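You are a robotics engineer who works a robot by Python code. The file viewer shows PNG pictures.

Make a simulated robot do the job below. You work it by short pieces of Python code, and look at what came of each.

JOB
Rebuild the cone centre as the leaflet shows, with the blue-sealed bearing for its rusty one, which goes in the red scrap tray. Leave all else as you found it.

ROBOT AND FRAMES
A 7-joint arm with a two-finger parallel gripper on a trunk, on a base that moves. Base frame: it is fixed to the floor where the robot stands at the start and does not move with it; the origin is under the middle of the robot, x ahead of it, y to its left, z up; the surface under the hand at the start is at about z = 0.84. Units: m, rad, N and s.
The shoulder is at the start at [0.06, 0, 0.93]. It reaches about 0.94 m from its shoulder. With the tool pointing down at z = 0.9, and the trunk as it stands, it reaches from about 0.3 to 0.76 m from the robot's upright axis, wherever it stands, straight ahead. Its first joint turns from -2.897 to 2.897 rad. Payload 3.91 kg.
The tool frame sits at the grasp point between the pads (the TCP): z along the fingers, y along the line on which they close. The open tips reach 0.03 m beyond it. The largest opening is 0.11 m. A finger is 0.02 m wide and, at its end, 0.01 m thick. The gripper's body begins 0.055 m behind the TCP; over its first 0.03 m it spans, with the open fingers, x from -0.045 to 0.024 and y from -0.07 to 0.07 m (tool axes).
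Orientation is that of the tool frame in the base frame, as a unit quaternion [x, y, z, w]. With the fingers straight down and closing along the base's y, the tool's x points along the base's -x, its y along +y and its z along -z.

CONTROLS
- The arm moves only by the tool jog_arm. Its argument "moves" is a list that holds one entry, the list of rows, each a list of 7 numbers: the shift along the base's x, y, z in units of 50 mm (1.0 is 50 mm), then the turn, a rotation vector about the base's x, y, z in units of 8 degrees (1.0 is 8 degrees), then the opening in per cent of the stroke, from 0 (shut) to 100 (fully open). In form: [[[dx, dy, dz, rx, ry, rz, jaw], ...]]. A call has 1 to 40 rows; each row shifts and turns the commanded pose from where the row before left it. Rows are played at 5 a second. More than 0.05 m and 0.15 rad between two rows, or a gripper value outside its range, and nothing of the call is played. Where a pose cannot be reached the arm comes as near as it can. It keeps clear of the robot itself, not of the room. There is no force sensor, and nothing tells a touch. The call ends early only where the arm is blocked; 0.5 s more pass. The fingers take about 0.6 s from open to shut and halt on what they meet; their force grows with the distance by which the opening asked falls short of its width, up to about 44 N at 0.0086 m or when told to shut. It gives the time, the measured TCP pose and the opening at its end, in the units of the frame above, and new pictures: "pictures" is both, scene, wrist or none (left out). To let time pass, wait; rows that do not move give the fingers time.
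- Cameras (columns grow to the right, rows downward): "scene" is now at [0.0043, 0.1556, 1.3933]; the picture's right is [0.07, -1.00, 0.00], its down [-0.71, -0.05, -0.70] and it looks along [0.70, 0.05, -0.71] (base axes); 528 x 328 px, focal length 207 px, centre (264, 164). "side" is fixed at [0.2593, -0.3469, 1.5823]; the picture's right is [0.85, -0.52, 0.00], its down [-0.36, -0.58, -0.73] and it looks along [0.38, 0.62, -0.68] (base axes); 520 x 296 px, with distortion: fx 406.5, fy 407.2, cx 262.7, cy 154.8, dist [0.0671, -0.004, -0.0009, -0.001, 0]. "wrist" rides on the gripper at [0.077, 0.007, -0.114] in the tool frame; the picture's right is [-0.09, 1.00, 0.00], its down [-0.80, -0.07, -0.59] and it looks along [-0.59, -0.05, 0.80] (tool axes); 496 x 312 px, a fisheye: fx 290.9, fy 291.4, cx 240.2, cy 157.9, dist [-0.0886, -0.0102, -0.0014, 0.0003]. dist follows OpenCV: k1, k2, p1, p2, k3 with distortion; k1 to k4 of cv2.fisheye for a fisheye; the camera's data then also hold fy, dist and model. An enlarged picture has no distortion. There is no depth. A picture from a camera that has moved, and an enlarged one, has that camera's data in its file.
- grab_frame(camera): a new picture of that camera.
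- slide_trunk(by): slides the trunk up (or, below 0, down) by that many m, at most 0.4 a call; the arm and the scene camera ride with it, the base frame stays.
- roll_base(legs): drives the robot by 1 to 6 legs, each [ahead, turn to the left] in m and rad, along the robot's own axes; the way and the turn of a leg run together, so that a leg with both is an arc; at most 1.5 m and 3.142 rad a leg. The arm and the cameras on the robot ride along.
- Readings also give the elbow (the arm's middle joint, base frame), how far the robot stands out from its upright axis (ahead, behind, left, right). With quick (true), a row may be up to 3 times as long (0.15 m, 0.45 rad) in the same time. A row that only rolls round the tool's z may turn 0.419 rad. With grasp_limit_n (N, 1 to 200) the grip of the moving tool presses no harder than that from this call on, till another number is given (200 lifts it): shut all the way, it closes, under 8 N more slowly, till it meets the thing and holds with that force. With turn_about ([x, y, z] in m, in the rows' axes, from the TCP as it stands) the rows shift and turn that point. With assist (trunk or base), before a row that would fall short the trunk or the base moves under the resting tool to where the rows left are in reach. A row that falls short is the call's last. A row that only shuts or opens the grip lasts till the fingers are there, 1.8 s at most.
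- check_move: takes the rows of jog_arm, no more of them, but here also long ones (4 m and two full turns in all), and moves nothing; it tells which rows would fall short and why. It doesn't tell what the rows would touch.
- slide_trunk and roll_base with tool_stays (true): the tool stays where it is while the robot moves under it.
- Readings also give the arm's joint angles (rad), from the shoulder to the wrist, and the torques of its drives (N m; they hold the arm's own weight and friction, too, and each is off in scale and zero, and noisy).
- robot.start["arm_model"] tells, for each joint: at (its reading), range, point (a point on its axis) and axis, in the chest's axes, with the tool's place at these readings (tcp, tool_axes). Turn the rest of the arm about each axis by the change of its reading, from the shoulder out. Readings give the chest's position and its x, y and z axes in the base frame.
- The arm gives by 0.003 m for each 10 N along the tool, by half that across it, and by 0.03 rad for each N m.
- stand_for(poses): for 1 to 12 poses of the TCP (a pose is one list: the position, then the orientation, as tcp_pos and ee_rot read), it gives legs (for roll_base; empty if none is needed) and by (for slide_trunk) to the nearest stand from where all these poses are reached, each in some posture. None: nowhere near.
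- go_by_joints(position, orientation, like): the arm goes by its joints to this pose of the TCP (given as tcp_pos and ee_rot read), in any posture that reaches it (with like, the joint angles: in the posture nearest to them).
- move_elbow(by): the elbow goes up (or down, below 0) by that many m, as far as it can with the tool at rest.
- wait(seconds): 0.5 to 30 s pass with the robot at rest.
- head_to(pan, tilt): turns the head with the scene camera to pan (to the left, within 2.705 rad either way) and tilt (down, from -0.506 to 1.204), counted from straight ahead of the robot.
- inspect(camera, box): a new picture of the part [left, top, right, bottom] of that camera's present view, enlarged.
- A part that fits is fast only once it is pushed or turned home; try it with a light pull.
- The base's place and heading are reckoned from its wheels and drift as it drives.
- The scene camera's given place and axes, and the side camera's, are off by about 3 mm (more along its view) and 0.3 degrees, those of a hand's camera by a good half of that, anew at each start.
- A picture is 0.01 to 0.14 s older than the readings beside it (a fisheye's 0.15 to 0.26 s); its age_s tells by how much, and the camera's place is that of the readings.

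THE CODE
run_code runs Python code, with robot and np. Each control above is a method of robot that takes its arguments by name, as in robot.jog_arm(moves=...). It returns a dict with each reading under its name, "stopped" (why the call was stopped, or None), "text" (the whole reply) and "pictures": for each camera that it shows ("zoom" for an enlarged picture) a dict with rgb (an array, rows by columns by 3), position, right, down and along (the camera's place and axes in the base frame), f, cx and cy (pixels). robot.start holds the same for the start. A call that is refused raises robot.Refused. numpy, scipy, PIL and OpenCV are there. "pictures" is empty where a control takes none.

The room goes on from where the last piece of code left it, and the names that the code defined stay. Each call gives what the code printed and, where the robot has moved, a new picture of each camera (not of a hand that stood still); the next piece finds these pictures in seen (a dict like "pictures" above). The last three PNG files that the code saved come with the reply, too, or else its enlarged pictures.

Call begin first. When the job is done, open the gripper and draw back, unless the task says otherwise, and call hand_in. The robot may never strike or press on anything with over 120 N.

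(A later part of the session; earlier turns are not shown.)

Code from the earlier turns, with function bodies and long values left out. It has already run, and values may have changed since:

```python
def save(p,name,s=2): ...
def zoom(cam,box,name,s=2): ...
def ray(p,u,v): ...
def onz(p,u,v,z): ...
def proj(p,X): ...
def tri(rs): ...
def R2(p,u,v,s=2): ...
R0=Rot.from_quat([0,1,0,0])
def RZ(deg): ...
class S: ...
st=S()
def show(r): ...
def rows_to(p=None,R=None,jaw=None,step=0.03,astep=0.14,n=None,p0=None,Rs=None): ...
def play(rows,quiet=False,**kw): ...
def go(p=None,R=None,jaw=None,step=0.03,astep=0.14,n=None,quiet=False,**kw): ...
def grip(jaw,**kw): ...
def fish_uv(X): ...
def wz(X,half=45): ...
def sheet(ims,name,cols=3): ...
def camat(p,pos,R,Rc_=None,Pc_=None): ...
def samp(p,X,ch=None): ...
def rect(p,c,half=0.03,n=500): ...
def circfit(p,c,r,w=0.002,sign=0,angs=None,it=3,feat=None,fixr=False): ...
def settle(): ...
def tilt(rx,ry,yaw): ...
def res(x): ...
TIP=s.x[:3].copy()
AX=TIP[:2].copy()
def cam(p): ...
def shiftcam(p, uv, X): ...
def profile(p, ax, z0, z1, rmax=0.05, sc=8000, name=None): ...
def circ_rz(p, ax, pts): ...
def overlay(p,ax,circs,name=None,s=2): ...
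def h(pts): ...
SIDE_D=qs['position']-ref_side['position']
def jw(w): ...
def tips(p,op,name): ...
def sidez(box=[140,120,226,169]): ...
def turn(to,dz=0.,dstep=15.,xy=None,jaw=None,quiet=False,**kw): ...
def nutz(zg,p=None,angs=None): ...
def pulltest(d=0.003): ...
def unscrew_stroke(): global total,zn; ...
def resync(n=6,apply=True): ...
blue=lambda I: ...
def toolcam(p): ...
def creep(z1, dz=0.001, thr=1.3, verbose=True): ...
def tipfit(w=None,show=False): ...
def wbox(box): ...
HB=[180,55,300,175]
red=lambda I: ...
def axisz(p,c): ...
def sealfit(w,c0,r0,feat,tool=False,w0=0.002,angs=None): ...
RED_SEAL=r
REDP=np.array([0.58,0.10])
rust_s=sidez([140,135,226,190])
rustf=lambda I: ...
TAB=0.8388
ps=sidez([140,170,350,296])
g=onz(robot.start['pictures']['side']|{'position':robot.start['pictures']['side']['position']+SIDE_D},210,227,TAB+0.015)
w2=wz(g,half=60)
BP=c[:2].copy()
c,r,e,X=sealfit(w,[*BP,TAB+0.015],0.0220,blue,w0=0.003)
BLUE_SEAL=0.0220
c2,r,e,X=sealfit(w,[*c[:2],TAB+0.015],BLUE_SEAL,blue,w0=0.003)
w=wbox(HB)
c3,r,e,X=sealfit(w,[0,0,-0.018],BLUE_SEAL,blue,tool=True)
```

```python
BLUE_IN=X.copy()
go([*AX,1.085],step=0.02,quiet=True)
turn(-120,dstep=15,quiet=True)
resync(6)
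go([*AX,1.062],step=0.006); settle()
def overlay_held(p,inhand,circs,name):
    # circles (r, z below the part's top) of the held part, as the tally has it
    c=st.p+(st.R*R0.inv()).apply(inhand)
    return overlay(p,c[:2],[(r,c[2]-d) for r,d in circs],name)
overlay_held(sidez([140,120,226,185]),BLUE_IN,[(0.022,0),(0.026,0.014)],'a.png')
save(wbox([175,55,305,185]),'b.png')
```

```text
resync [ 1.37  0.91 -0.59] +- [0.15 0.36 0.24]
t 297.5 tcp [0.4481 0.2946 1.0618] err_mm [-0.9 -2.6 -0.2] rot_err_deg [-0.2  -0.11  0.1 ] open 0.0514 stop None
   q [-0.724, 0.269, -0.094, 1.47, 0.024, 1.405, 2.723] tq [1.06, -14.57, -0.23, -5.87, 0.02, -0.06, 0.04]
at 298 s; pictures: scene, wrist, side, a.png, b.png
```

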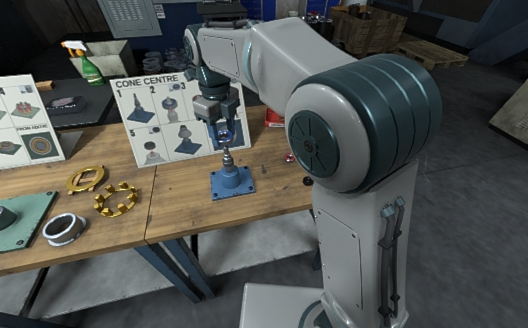

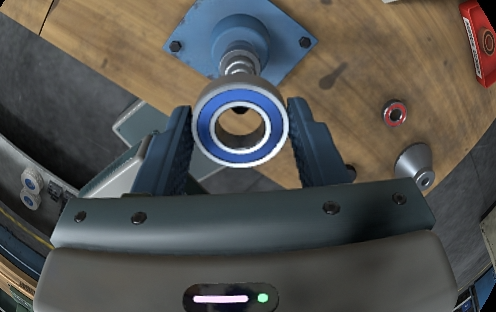

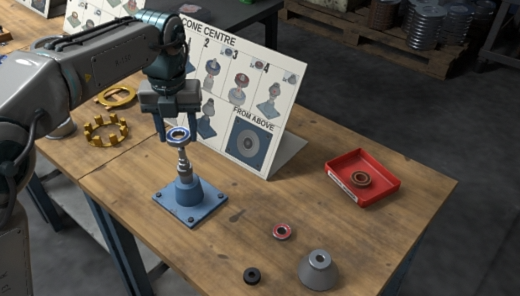

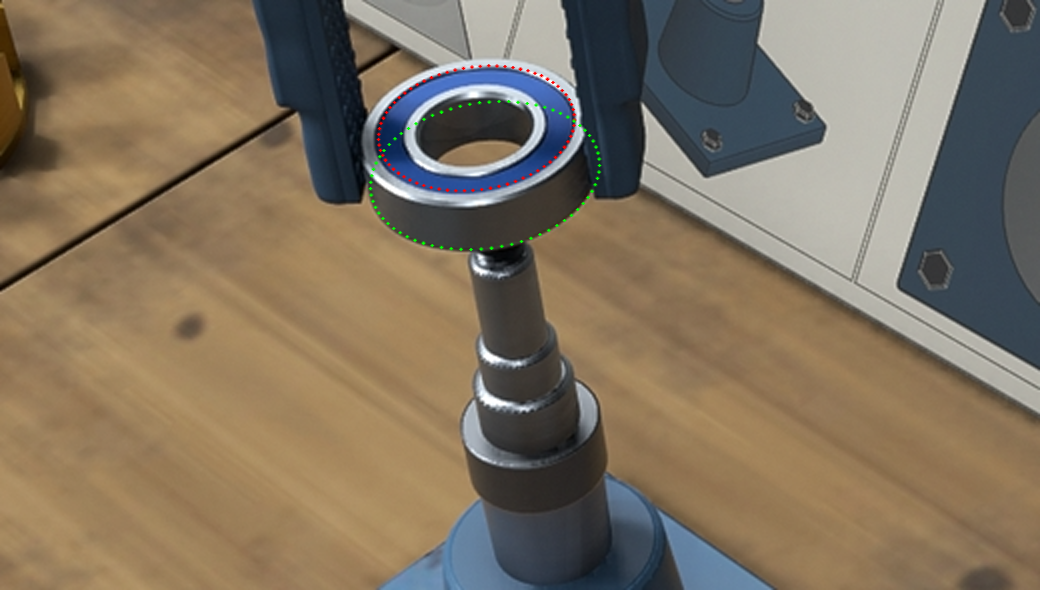

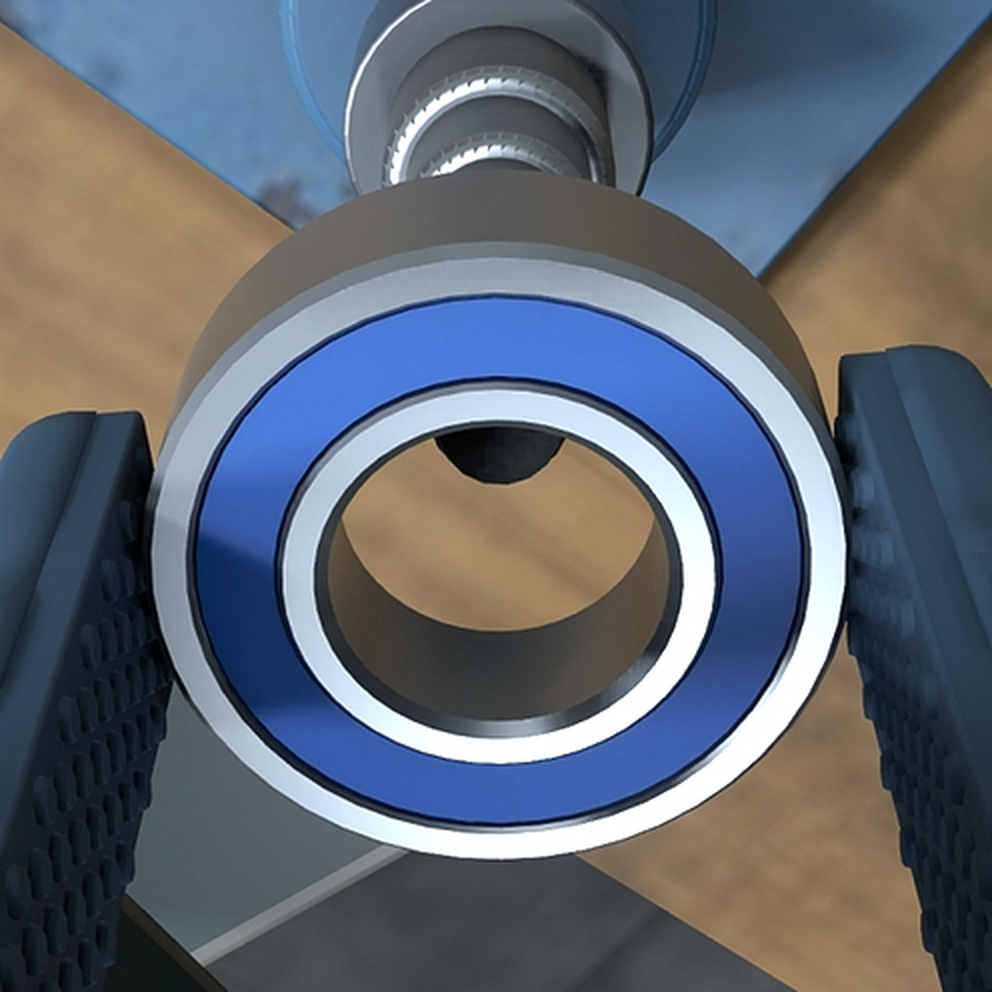

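```python
def tipmeas(name=None):
    w=wz(TIP,half=42); q=cam(w); best=None
    for dx in (-0.001,0,0.001):
        for dy in (-0.001,0,0.001):
            c,r,e=circfit(q,TIP+[dx,dy,0],0.00508,w=0.0008,sign=-1,fixr=True)
            if best is None or e<best[2]: best=(c,r,e)
    c,r,e=circfit(q,best[0],0.00508,w=0.0004,sign=-1,it=2)
    if name: overlay(q,c[:2],[(r,c[2])],name)
    return w,c,r,e
def held(inhand): return st.p+(st.R*R0.inv()).apply(inhand)
go([*AX,1.036],step=0.004); settle()
w,c,r,e=tipmeas('a.png'); print(c,r,e,'tip-bore mm',(c-held(BLUE_IN))*1e3)
```

```text
t 299.8 tcp [0.4486 0.2949 1.036 ] err_mm [-0.4 -2.3  0. ] rot_err_deg [-0.2  -0.11  0.1 ] open 0.0514 stop None
   q [-0.724, 0.274, -0.094, 1.531, 0.024, 1.337, 2.721] tq [0.88, -14.64, -0.23, -5.85, 0.05, -0.06, 0.04]
[0.4483 0.2983 1.021 ] 0.004980320000951321 2.461376123472558e-05 tip-bore mm [-0.5435  0.9793  2.667 ]
at 300 s; pictures: scene, wrist, side, a.png
```

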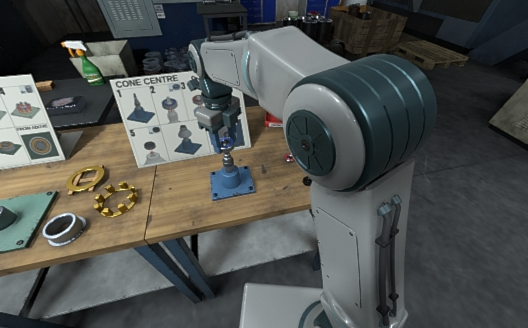

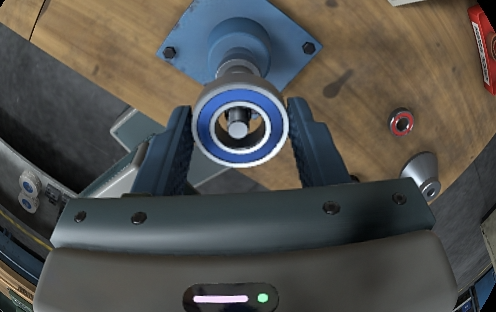

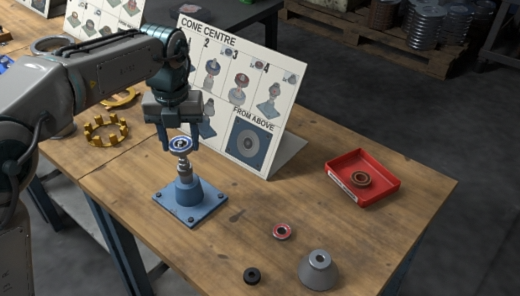

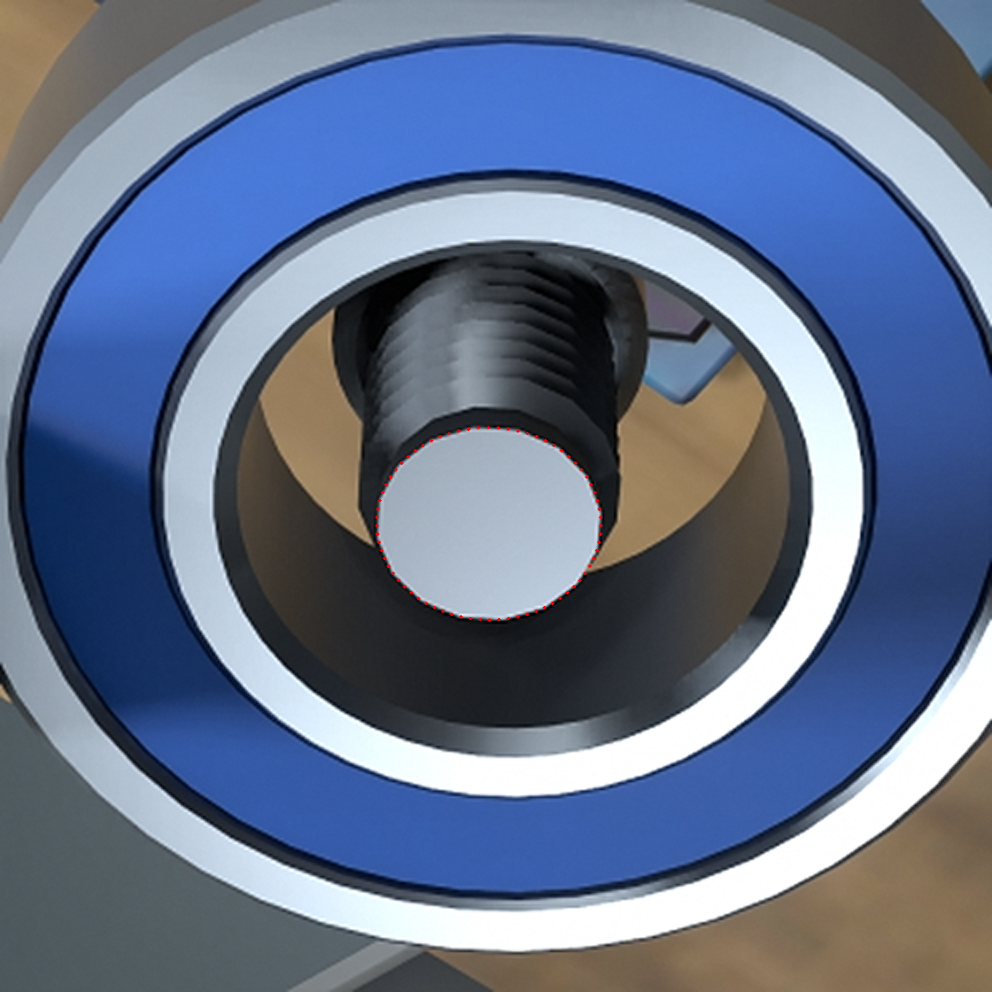

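```python
def solve_delta(inhand,seal,feat,angs=None,verbose=True,names=(None,None)):
    # true pose = tally + delta; wrist sees the tip, side sees the held part's seal
    w,c,r,e=tipmeas(names[0]); q=cam(w); o,d=ray(q,*proj(q,c))
    ps=sidez([140,125,226,190]); H=held(inhand)
    cs,rs_,es=circfit(ps,H,seal,w=0.002,sign=-1,feat=feat,angs=angs,it=3,fixr=True); o2,d2=ray(ps,*proj(ps,cs))
    if names[1]: overlay(ps,cs[:2],[(seal,cs[2])],names[1])
    # delta lies on: TIP-(o+t d), and (o2+t d2)-H
    dl,res_=tri([(TIP-o,d),(o2-H,d2)])
    if verbose: print('wrist only',np.round((TIP-c)*1e3,2),'side only',np.round((cs-H)*1e3,2),'delta',np.round(dl*1e3,2),'res',np.round(np.array(res_)*1e3,2),'fit',round(e*1e3,3),round(es*1e3,3),'r',round(r*1e3,3))
    return dl
d=(c-held(BLUE_IN))[:2]
go([st.p[0]+d[0],st.p[1]+d[1],1.025],step=0.004,quiet=True)
go([st.p[0],st.p[1],1.0045],step=0.004); settle()
dl=solve_delta(BLUE_IN,BLUE_SEAL,blue,names=('a.png','b.png'))
print('true centre - axis',(held(BLUE_IN)+dl)[:2]-AX, 'bottom z',(held(BLUE_IN)+dl)[2]-0.015)
save(wbox(HB),'c.png')
```

```text
t 302.9 tcp [0.4471 0.2964 1.0032] err_mm [-1.4 -1.8 -1.3] rot_err_deg [-0.04 -0.16  0.1 ] open 0.0514 stop None
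   q [-0.726, 0.288, -0.093, 1.604, 0.026, 1.25, 2.723] tq [0.41, -14.16, -0.04, -5.68, 0.01, -0.05, 0.09]
wrist only [ 0.   -1.18  0.  ] side only [-0.11 -1.18  0.  ] delta [-0.03 -1.15  0.02] res [0.04 0.04] fit 0.105 0.078 r 5.278
true centre - axis [-0.0007 -0.    ] bottom z 0.9718832432665644
at 304 s; pictures: scene, wrist, side, a.png, b.png, c.png
```

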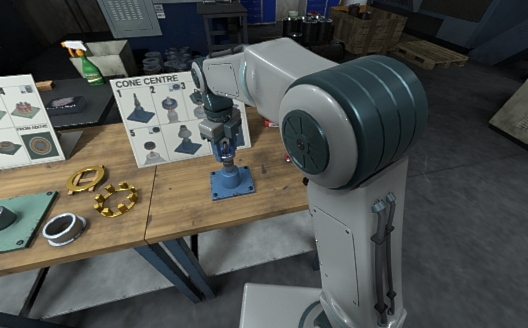

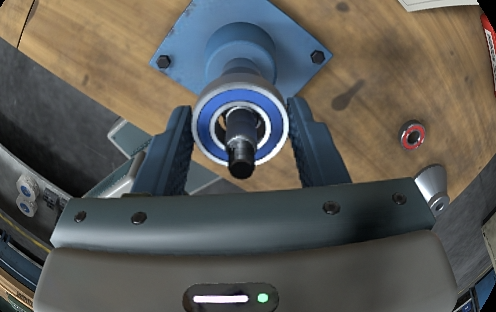

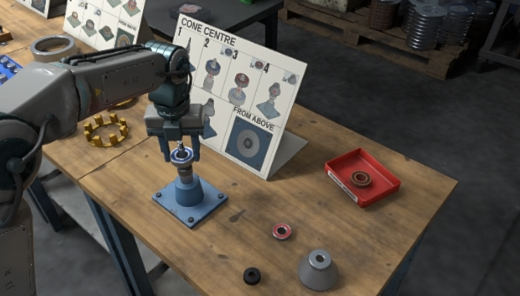

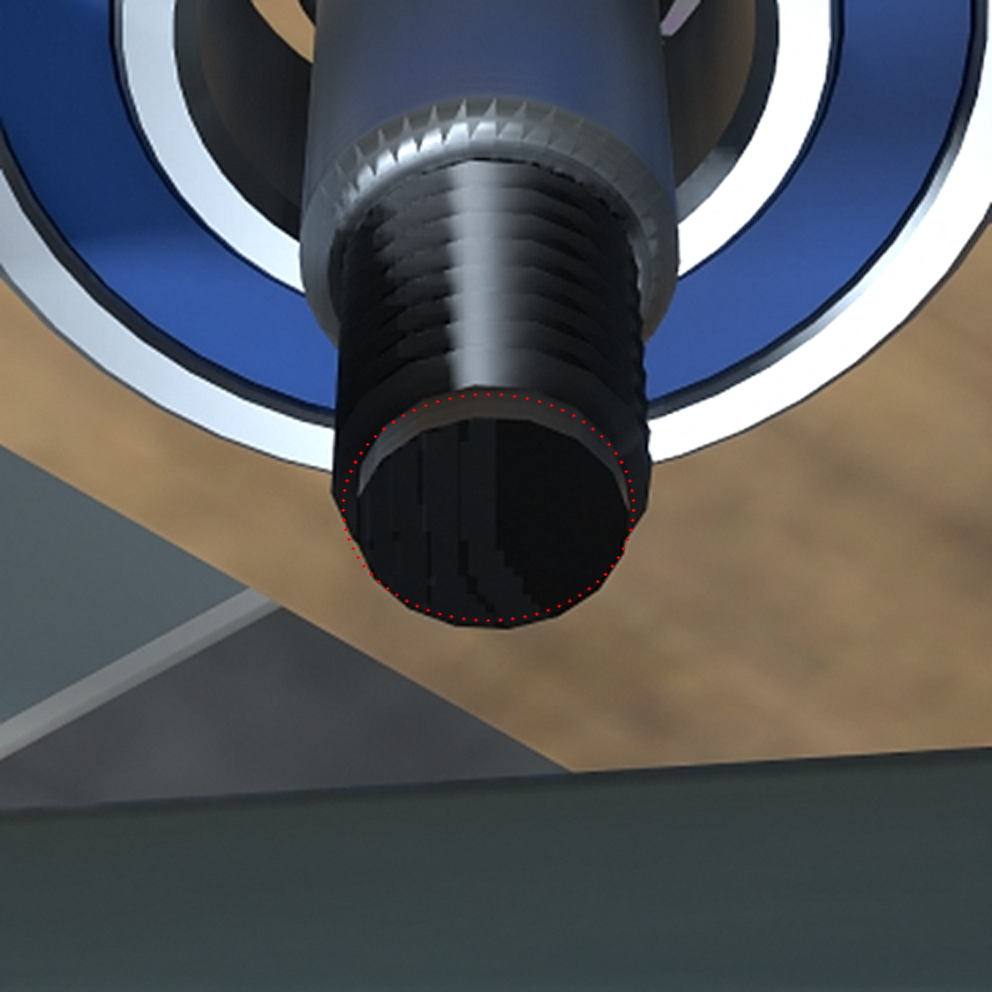

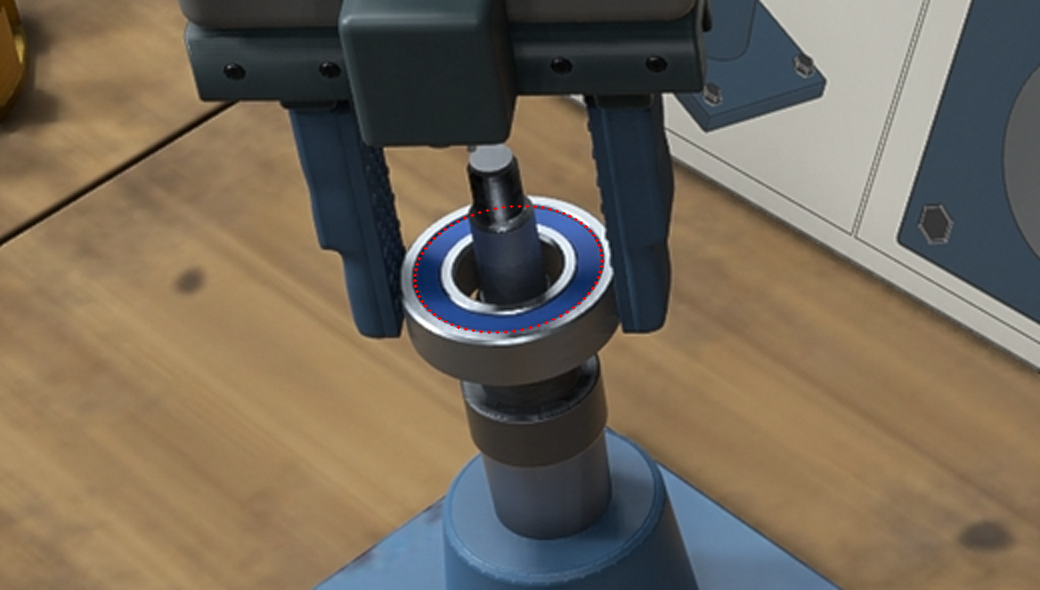

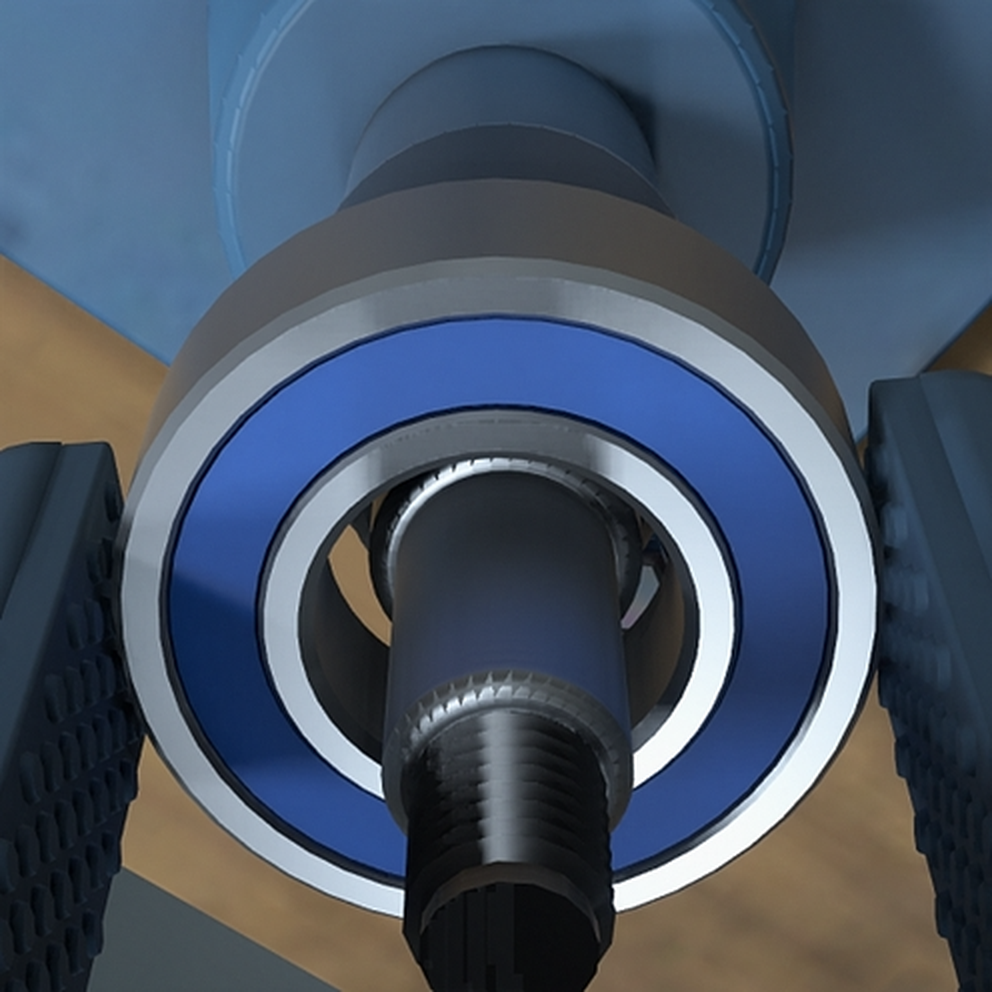

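```python
go(st.p+[0.0006,-0.0002,-0.002],quiet=True); settle()
print(creep(0.980,thr=1.6))
settle()
w=wbox(HB); c3,r,e,X=sealfit(w,[0,0,-0.018],BLUE_SEAL,blue,tool=True); print('in hand',X*1e3,e); save(w,'a.png')
ps=sidez([140,135,226,190]); overlay(ps,AX,[(0.022,0.9665)],'b.png');
```

```text
1.0015 meas 1.0015 dv 0.0 [0.54, -14.02, -0.1, -5.63, 0.0, -0.07, 0.09]
1.0005 meas 1.0002 dv -0.0 [0.54, -13.99, -0.06, -5.65, 0.02, -0.07, 0.06]
0.9995 meas 1.0 dv 0.09 [0.51, -14.0, -0.13, -5.55, 0.01, -0.05, 0.09]
0.9985 meas 0.9987 dv -0.09 [0.52, -14.13, -0.11, -5.64, 0.02, -0.08, 0.08]
0.9975 meas 0.9977 dv -0.16 [0.68, -14.2, -0.07, -5.67, 0.01, -0.03, 0.07]
0.9965 meas 0.9968 dv 0.16 [0.72, -13.88, -0.07, -5.51, 0.01, -0.07, 0.07]
0.9955 meas 0.995 dv 0.08 [0.59, -13.83, -0.15, -5.62, -0.04, -0.04, 0.05]
0.9945 meas 0.9945 dv 0.14 [0.48, -13.68, -0.06, -5.63, 0.03, -0.09, 0.08]
0.9935 meas 0.9943 dv 0.05 [0.29, -13.71, -0.15, -5.71, 0.04, -0.21, 0.06]
0.9925 meas 0.993 dv -0.54 [0.45, -14.22, -0.04, -6.04, 0.0, -0.1, 0.08]
0.9915 meas 0.9909 dv -0.03 [0.42, -14.18, -0.13, -5.55, -0.06, -0.07, 0.09]
0.9905 meas 0.9901 dv -0.17 [0.69, -14.06, -0.18, -5.75, -0.04, -0.05, 0.04]
0.9895 meas 0.9887 dv -0.14 [0.55, -13.89, -0.18, -5.81, 0.01, -0.03, 0.06]
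0.9885 meas 0.9885 dv 0.2 [0.66, -13.79, -0.03, -5.52, 0.03, -0.15, 0.08]
0.9875 meas 0.9862 dv -0.43 [0.54, -14.11, 0.04, -5.99, 0.03, -0.02, 0.05]
0.9865 meas 0.9861 dv 0.08 [0.46, -13.9, -0.2, -5.58, 0.03, -0.16, 0.1]
0.9855 meas 0.9854 dv 0.19 [1.18, -13.98, -0.38, -5.43, -0.06, -0.07, 0.05]
0.9845 meas 0.9842 dv 0.09 [0.47, -14.18, -0.22, -5.43, -0.03, -0.03, 0.07]
0.9835 meas 0.9842 dv -0.03 [0.84, -14.15, -0.3, -5.57, -0.04, -0.05, 0.07]
0.9825 meas 0.9837 dv 1.17 [1.39, -13.2, -0.47, -4.84, -0.13, 0.15, 0.0]
0.9815 meas 0.9837 dv 1.73 [0.41, -12.3, -0.14, -4.73, -0.08, 0.04, 0.11]
True
in hand [ -0.0792  -0.1862 -17.5897] 2.937658693847288e-05
at 315 s; pictures: scene, wrist, side, a.png, b.png
```

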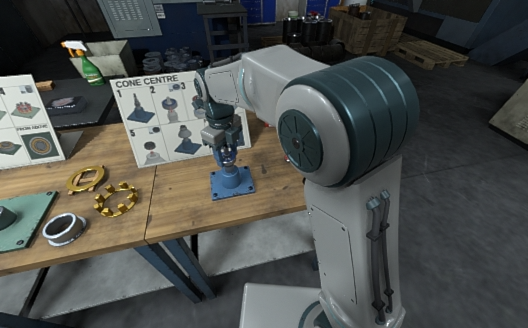

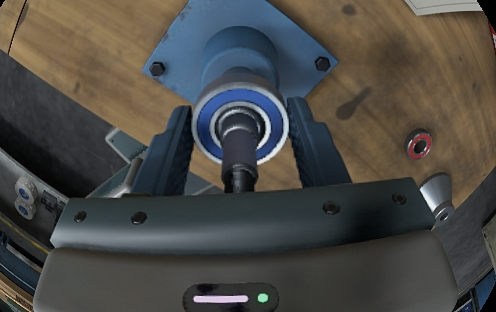

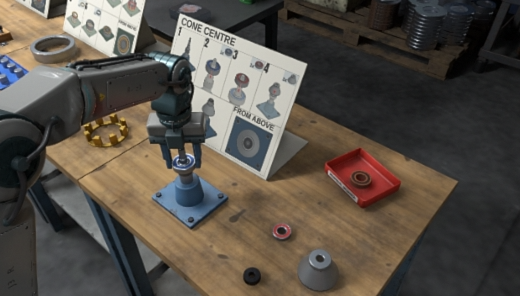

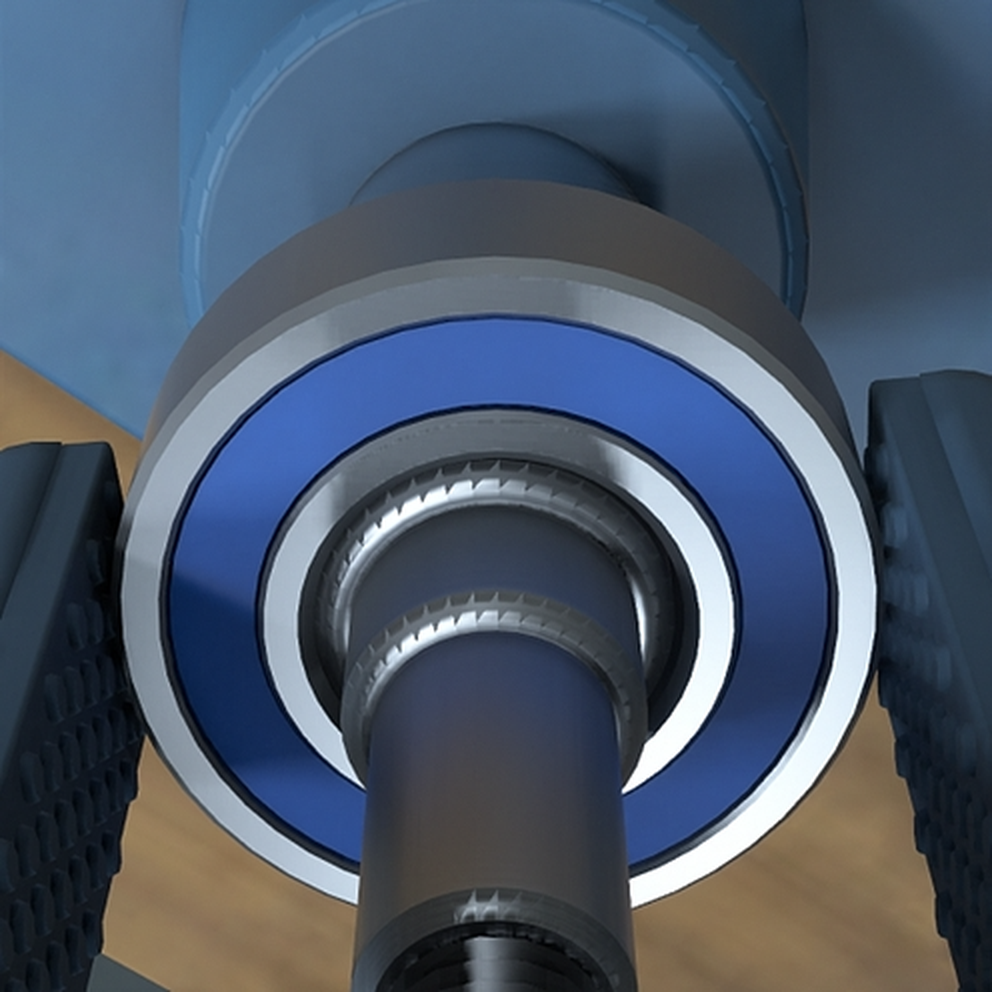

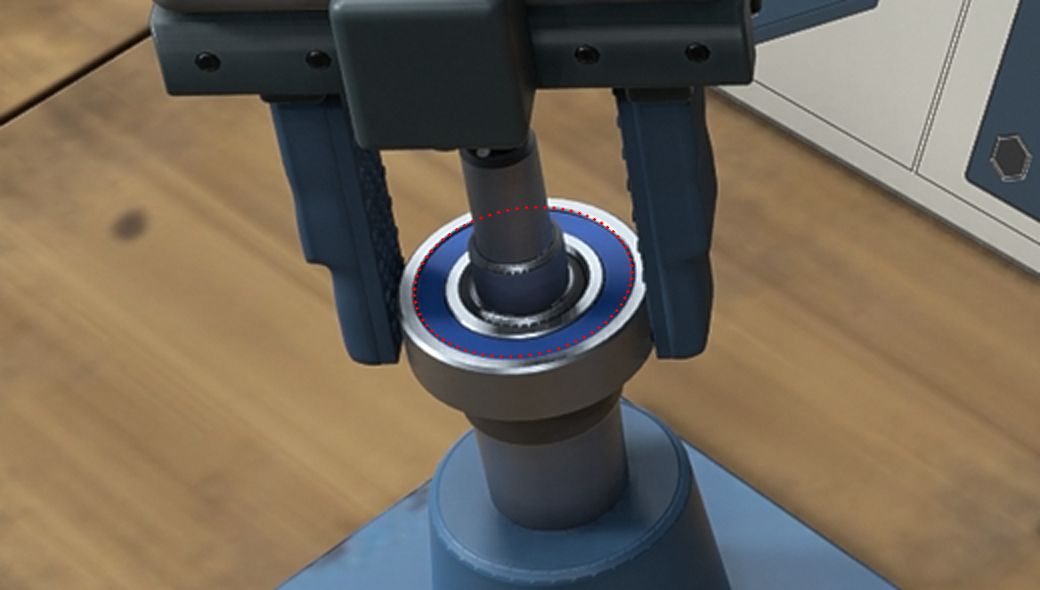

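```python
go(st.p+[0,0,0.0015],quiet=True)
grip(jw(0.07))
go([st.p[0],st.p[1],1.08],step=0.012,quiet=True)
turn(0,dstep=20,quiet=True)
go([0.55,0.12,1.07],quiet=True)
blue_s=sidez([140,135,226,190]); sheet([rust_s['rgb'],blue_s['rgb']],'a.png',cols=2)
go([*REDP,0.95],jaw=jw(0.06),quiet=True)
resync(6)
go([*REDP,0.91],step=0.01); settle()
w=wz([*REDP,0.851],half=60); c,r,e,X=sealfit(w,[REDP[0],REDP[1]-0.001,TAB+0.012],RED_SEAL,red,w0=0.003); print(c,r,e,X); save(w,'b.png',1)
```

```text
t 315.9 tcp [0.4496 0.2962 0.9832] err_mm [ 0.5 -1.8  0.2] rot_err_deg [-0.2  -0.11  0.1 ] open 0.0702 stop None
   q [-0.726, 0.304, -0.093, 1.644, 0.028, 1.196, 2.719] tq [0.59, -13.66, -0.12, -5.39, 0.02, -0.03, 0.06]
resync [ 0.33 -0.39  0.41] +- [0.12 0.24 0.22]
t 327.3 tcp [0.5791 0.0971 0.9101] err_mm [-0.9 -2.9  0.1] rot_err_deg [ 0.  0. -0.] open 0.0604 stop None
   q [-0.161, 0.464, 0.033, 1.618, -0.016, 1.059, 0.197] tq [0.7, -16.12, 0.22, -4.88, 0.01, -0.05, 0.05]
[0.5816 0.0994 0.8508] 0.01774209846188686 1.1161337154168283e-05 [0.5813 0.0994 0.8513]
at 328 s; pictures: scene, wrist, side, a.png, b.png
```

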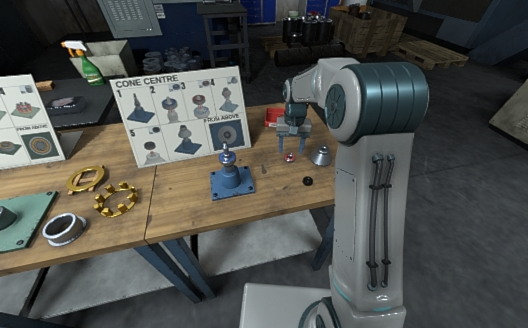

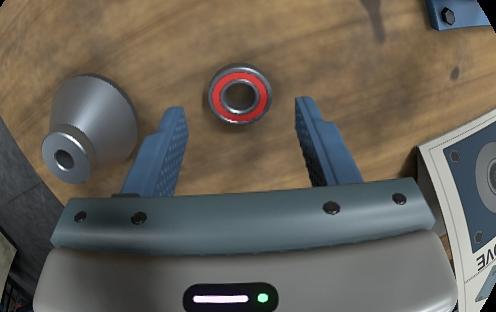

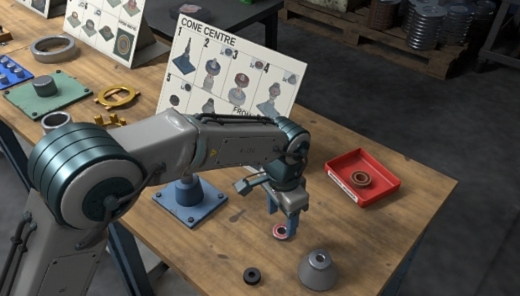

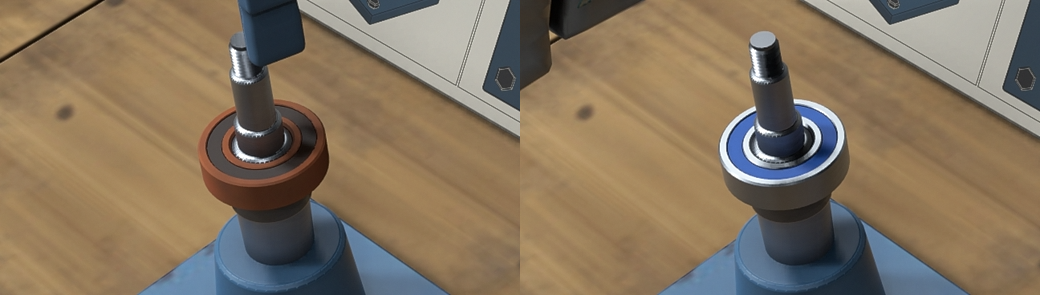

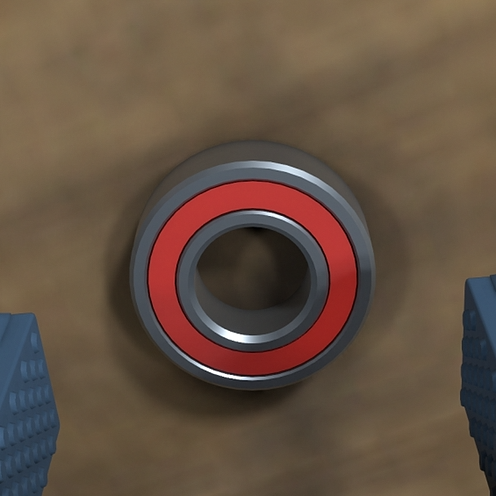

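```python
go([X[0],X[1],0.8718],step=0.007); settle()
w=wbox(HB); c3,r,e,X=sealfit(w,[0,0,-0.021],RED_SEAL,red,tool=True); print('before grip',X*1e3,e)
assert e<1e-4 and np.linalg.norm(X[:2])<0.002
grip(0,grasp_limit_n=25); settle()
go([st.p[0],st.p[1],0.89],step=0.005,quiet=True)
go([0.55,0.12,1.085],step=0.025,quiet=True); settle()
w=wbox(HB); c3,r,e,X=sealfit(w,[0,0,-0.021],RED_SEAL,red,tool=True); print('lifted',X*1e3,e); RED_IN=X.copy()
assert e<1e-4 and np.linalg.norm(X[:2])<0.002
go([*AX,1.085],step=0.025,quiet=True)
turn(-120,dstep=15,quiet=True)
resync(6)
go([*(AX-(held(RED_IN)-st.p)[:2]),1.060],step=0.006); settle()
ps=sidez([140,120,226,185]); H=held(RED_IN)
cs,rs_,es=circfit(ps,H,RED_SEAL,w=0.003,sign=-1,feat=red,fixr=True); print('side: centre-axis',(cs[:2]-AX)*1e3,es)
overlay(ps,cs[:2],[(RED_SEAL,cs[2])],'a.png')
save(wbox(HB),'b.png',1)
```

```text
t 329.4 tcp [0.582  0.0975 0.8721] err_mm [ 0.7 -1.9  0.3] rot_err_deg [ 0.  0. -0.] open 0.0604 stop None
   q [-0.161, 0.513, 0.031, 1.656, -0.017, 0.97, 0.197] tq [0.34, -17.02, 0.2, -4.73, 0.0, -0.01, 0.07]
before grip [ -0.8423  -0.243  -20.3267] 1.096099752043514e-05
t 331.5 tcp [0.5809 0.0983 0.8705] err_mm [-0.4 -1.1 -1.3] rot_err_deg [ 0.  0. -0.] open 0.0413 stop None
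   q [-0.162, 0.513, 0.031, 1.658, -0.017, 0.969, 0.199] tq [0.32, -16.54, 0.06, -4.69, -0.06, -0.07, 0.09]
lifted [ -0.1972  -0.1855 -20.1233] 1.9646066886008784e-05
resync [ 0.45 -0.18 -0.3 ] +- [0.23 0.46 0.41]
t 344.7 tcp [0.4489 0.2948 1.0596] err_mm [-0.2 -2.2 -0.4] rot_err_deg [-0.1  -0.06  0.  ] open 0.0408 stop None
   q [-0.717, 0.267, -0.086, 1.473, 0.021, 1.401, 2.723] tq [0.21, -13.71, -0.03, -5.59, 0.01, -0.06, 0.06]
side: centre-axis [ 0.1628 -0.0585] 8.799597224619024e-05
at 345 s; pictures: scene, wrist, side, a.png, b.png
```

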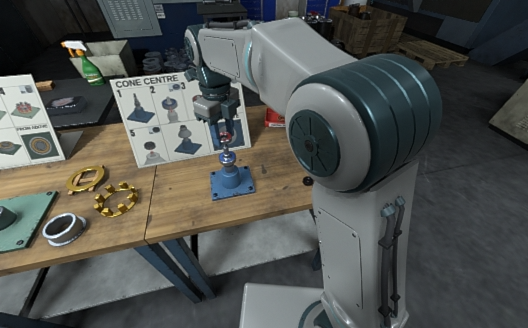

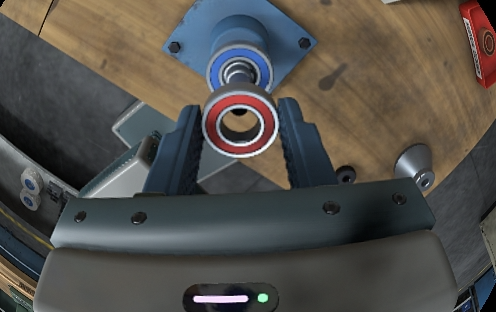

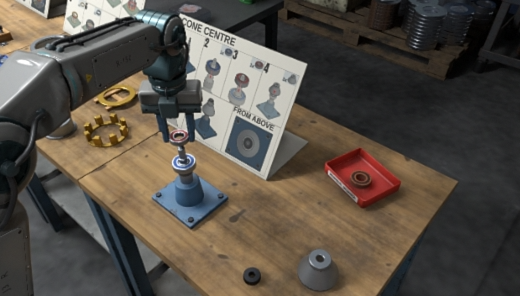

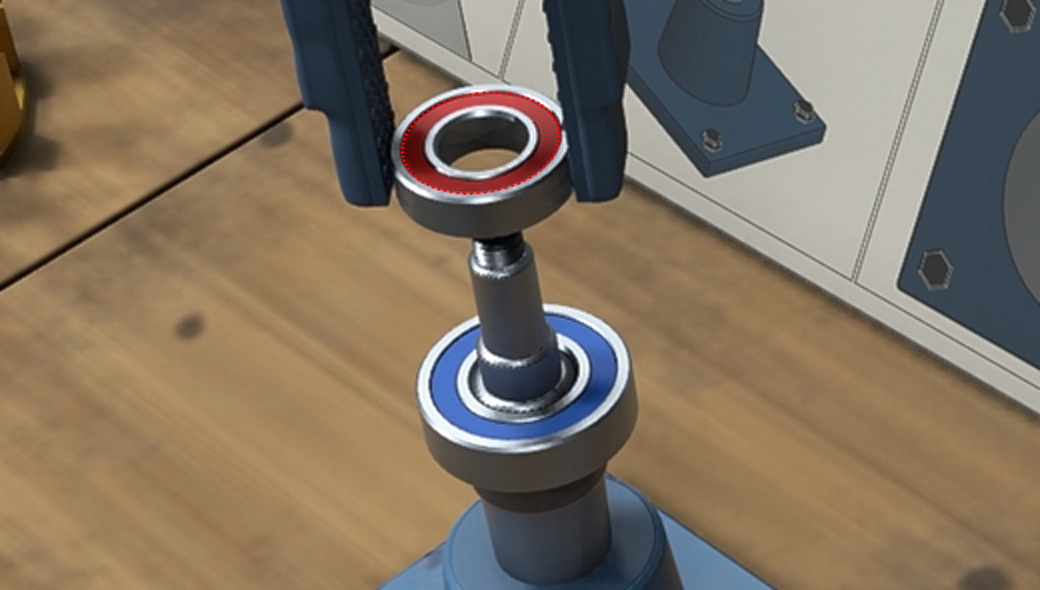

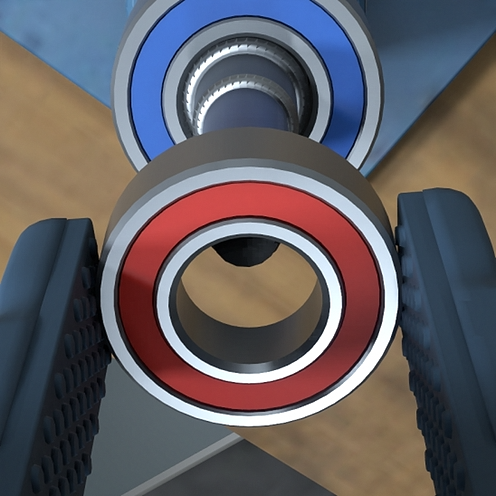

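```python
go([st.p[0],st.p[1],1.039],step=0.004,quiet=True); settle()
dl=solve_delta(RED_IN,RED_SEAL,red,names=('a.png',None))
err=(held(RED_IN)+dl)[:2]-AX; print('err',err*1e3)
assert np.linalg.norm(err)<0.003
go([st.p[0]-err[0],st.p[1]-err[1],1.034],step=0.004,quiet=True)
go([st.p[0],st.p[1],1.016],step=0.003); settle()
dl=solve_delta(RED_IN,RED_SEAL,red,names=('b.png','c.png'))
err=(held(RED_IN)+dl)[:2]-AX; print('err',err*1e3)
```

```text
wrist only [-0.1  -0.68  0.  ] side only [-0.01  0.2   0.  ] delta [-0.04 -0.39  0.52] res [0.12 0.12] fit 0.028 0.084 r 4.97
err [-0.0395 -0.3905]
t 349.7 tcp [0.4491 0.2963 1.0153] err_mm [-0.  -1.  -0.7] rot_err_deg [-0.1  -0.06  0.  ] open 0.0408 stop None
   q [-0.719, 0.283, -0.084, 1.58, 0.023, 1.279, 2.724] tq [0.71, -13.72, -0.05, -5.35, 0.01, -0.02, 0.03]
wrist only [ 0.07 -0.13  0.  ] side only [-0.28 -0.53  0.  ] delta [-0.1  -0.25 -0.24] res [0.07 0.07] fit 0.028 0.082 r 4.976
err [-0.0628  0.1393]
at 350 s; pictures: scene, wrist, side, a.png, b.png, c.png
```

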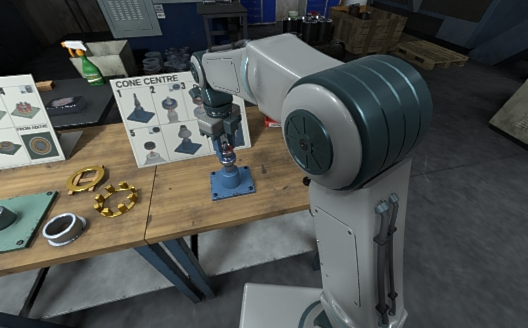

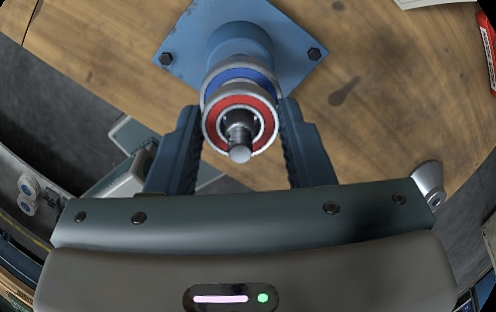

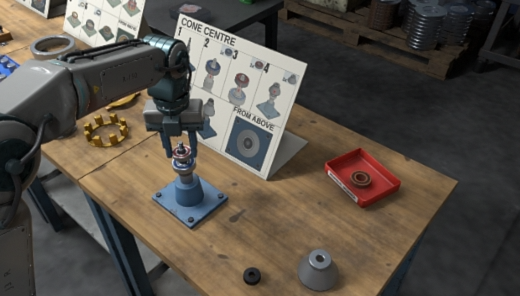

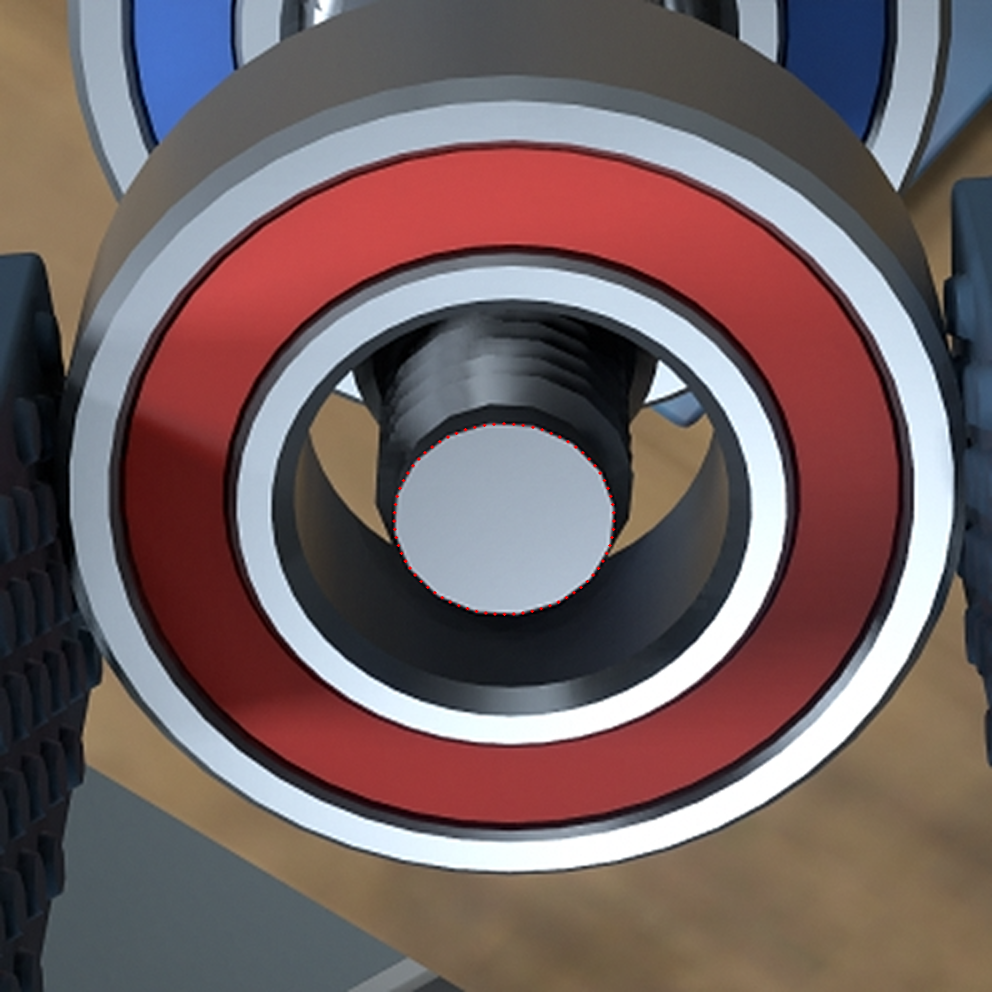

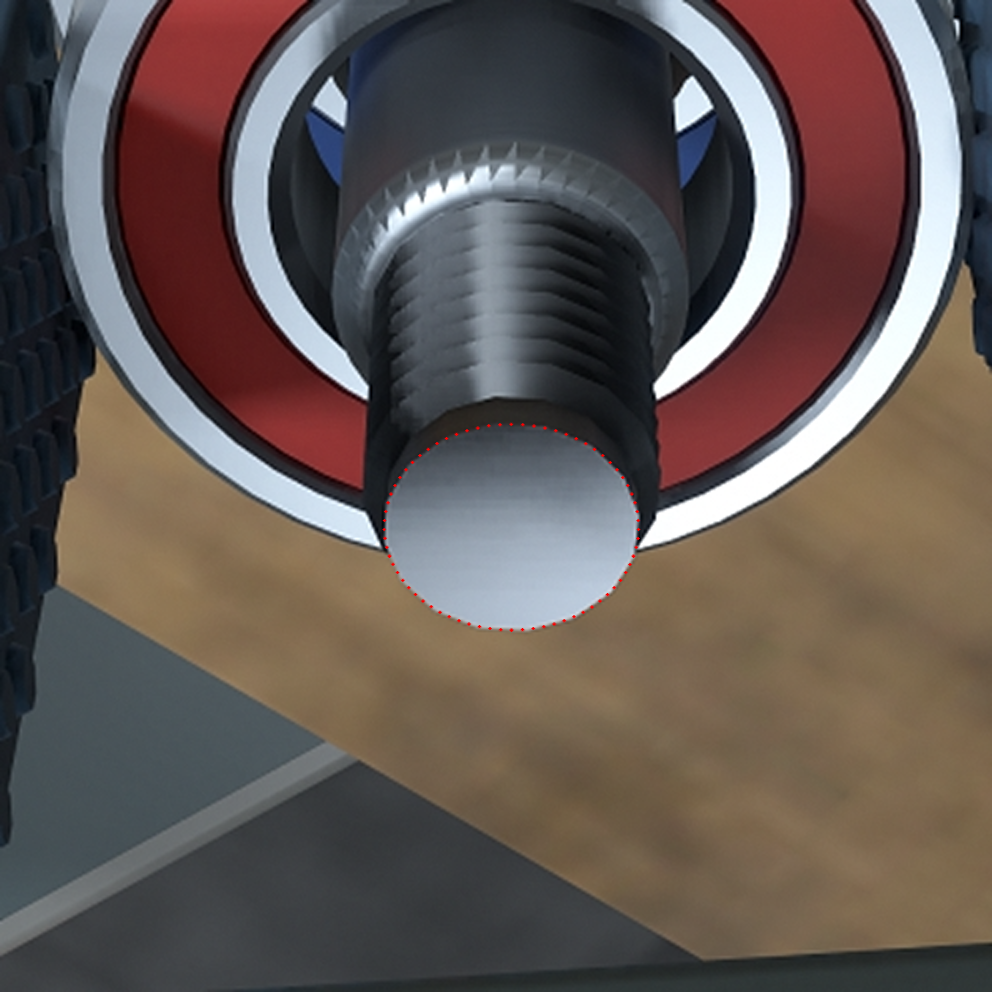

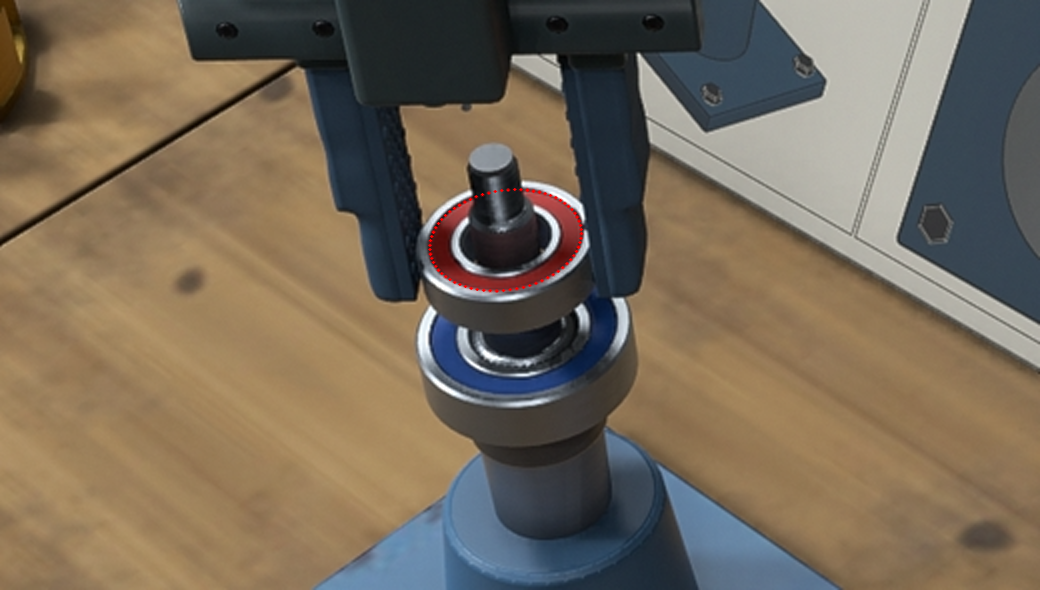

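```python
print(creep(0.9955,thr=1.5))
settle()
w=wbox(HB); c3,r,e,X=sealfit(w,[0,0,-0.020],RED_SEAL,red,tool=True); print('in hand',X*1e3,e); save(w,'a.png',1)
ps=sidez([140,135,226,190]); overlay(ps,AX,[(RED_SEAL,0.978)],'b.png');
```

```text
1.015 meas 1.0143 dv 0.0 [0.61, -13.9, -0.1, -5.4, 0.01, -0.07, 0.05]
1.014 meas 1.0138 dv -0.22 [1.02, -14.47, -0.11, -5.34, 0.04, -0.07, 0.02]
1.013 meas 1.0138 dv 0.38 [0.58, -13.43, -0.03, -5.37, 0.02, -0.07, 0.08]
1.012 meas 1.0137 dv -0.22 [0.5, -13.94, -0.06, -5.59, 0.0, -0.05, 0.06]
1.011 meas 1.0099 dv -0.0 [0.63, -13.96, -0.13, -5.36, -0.01, -0.05, 0.03]
1.01 meas 1.0091 dv -0.16 [0.7, -13.42, -0.08, -5.79, 0.0, -0.04, 0.02]
1.009 meas 1.0095 dv -0.27 [0.32, -13.84, 0.15, -5.69, -0.02, -0.03, 0.07]
1.008 meas 1.007 dv -0.06 [0.83, -13.72, -0.14, -5.54, 0.0, -0.02, 0.04]
1.007 meas 1.0069 dv -0.13 [1.57, -14.28, -0.52, -5.33, -0.22, -0.04, 0.02]
1.006 meas 1.0068 dv -0.16 [0.63, -13.56, -0.33, -5.72, -0.2, 0.02, 0.06]
1.005 meas 1.006 dv -0.1 [0.9, -13.87, -0.34, -5.5, -0.08, -0.1, 0.02]
1.004 meas 1.0041 dv -0.14 [1.61, -14.52, -0.46, -5.22, -0.22, -0.07, 0.02]
1.003 meas 1.0041 dv 0.06 [0.55, -13.49, -0.37, -5.53, -0.2, -0.05, 0.08]
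1.002 meas 1.0014 dv 0.03 [0.75, -13.76, -0.26, -5.43, 0.02, -0.08, 0.02]
1.001 meas 1.0005 dv -0.19 [0.66, -13.88, 0.07, -5.59, -0.03, -0.09, 0.06]
1.0 meas 1.0 dv -0.15 [0.32, -13.72, -0.28, -5.63, -0.11, 0.0, 0.08]
0.999 meas 0.9989 dv -0.03 [0.65, -13.84, -0.06, -5.45, 0.03, -0.03, 0.07]
0.998 meas 0.9986 dv -0.2 [1.47, -14.33, -0.47, -5.37, -0.16, -0.02, 0.03]
0.997 meas 0.998 dv 0.96 [0.63, -12.52, -0.22, -5.12, -0.04, -0.03, 0.09]
0.996 meas 0.998 dv 2.72 [0.72, -11.03, -0.12, -4.1, 0.03, -0.08, 0.06]
True
in hand [ -0.2975  -0.1677 -20.0033] 3.5559294914222495e-05
at 360 s; pictures: scene, wrist, side, a.png, b.png
```

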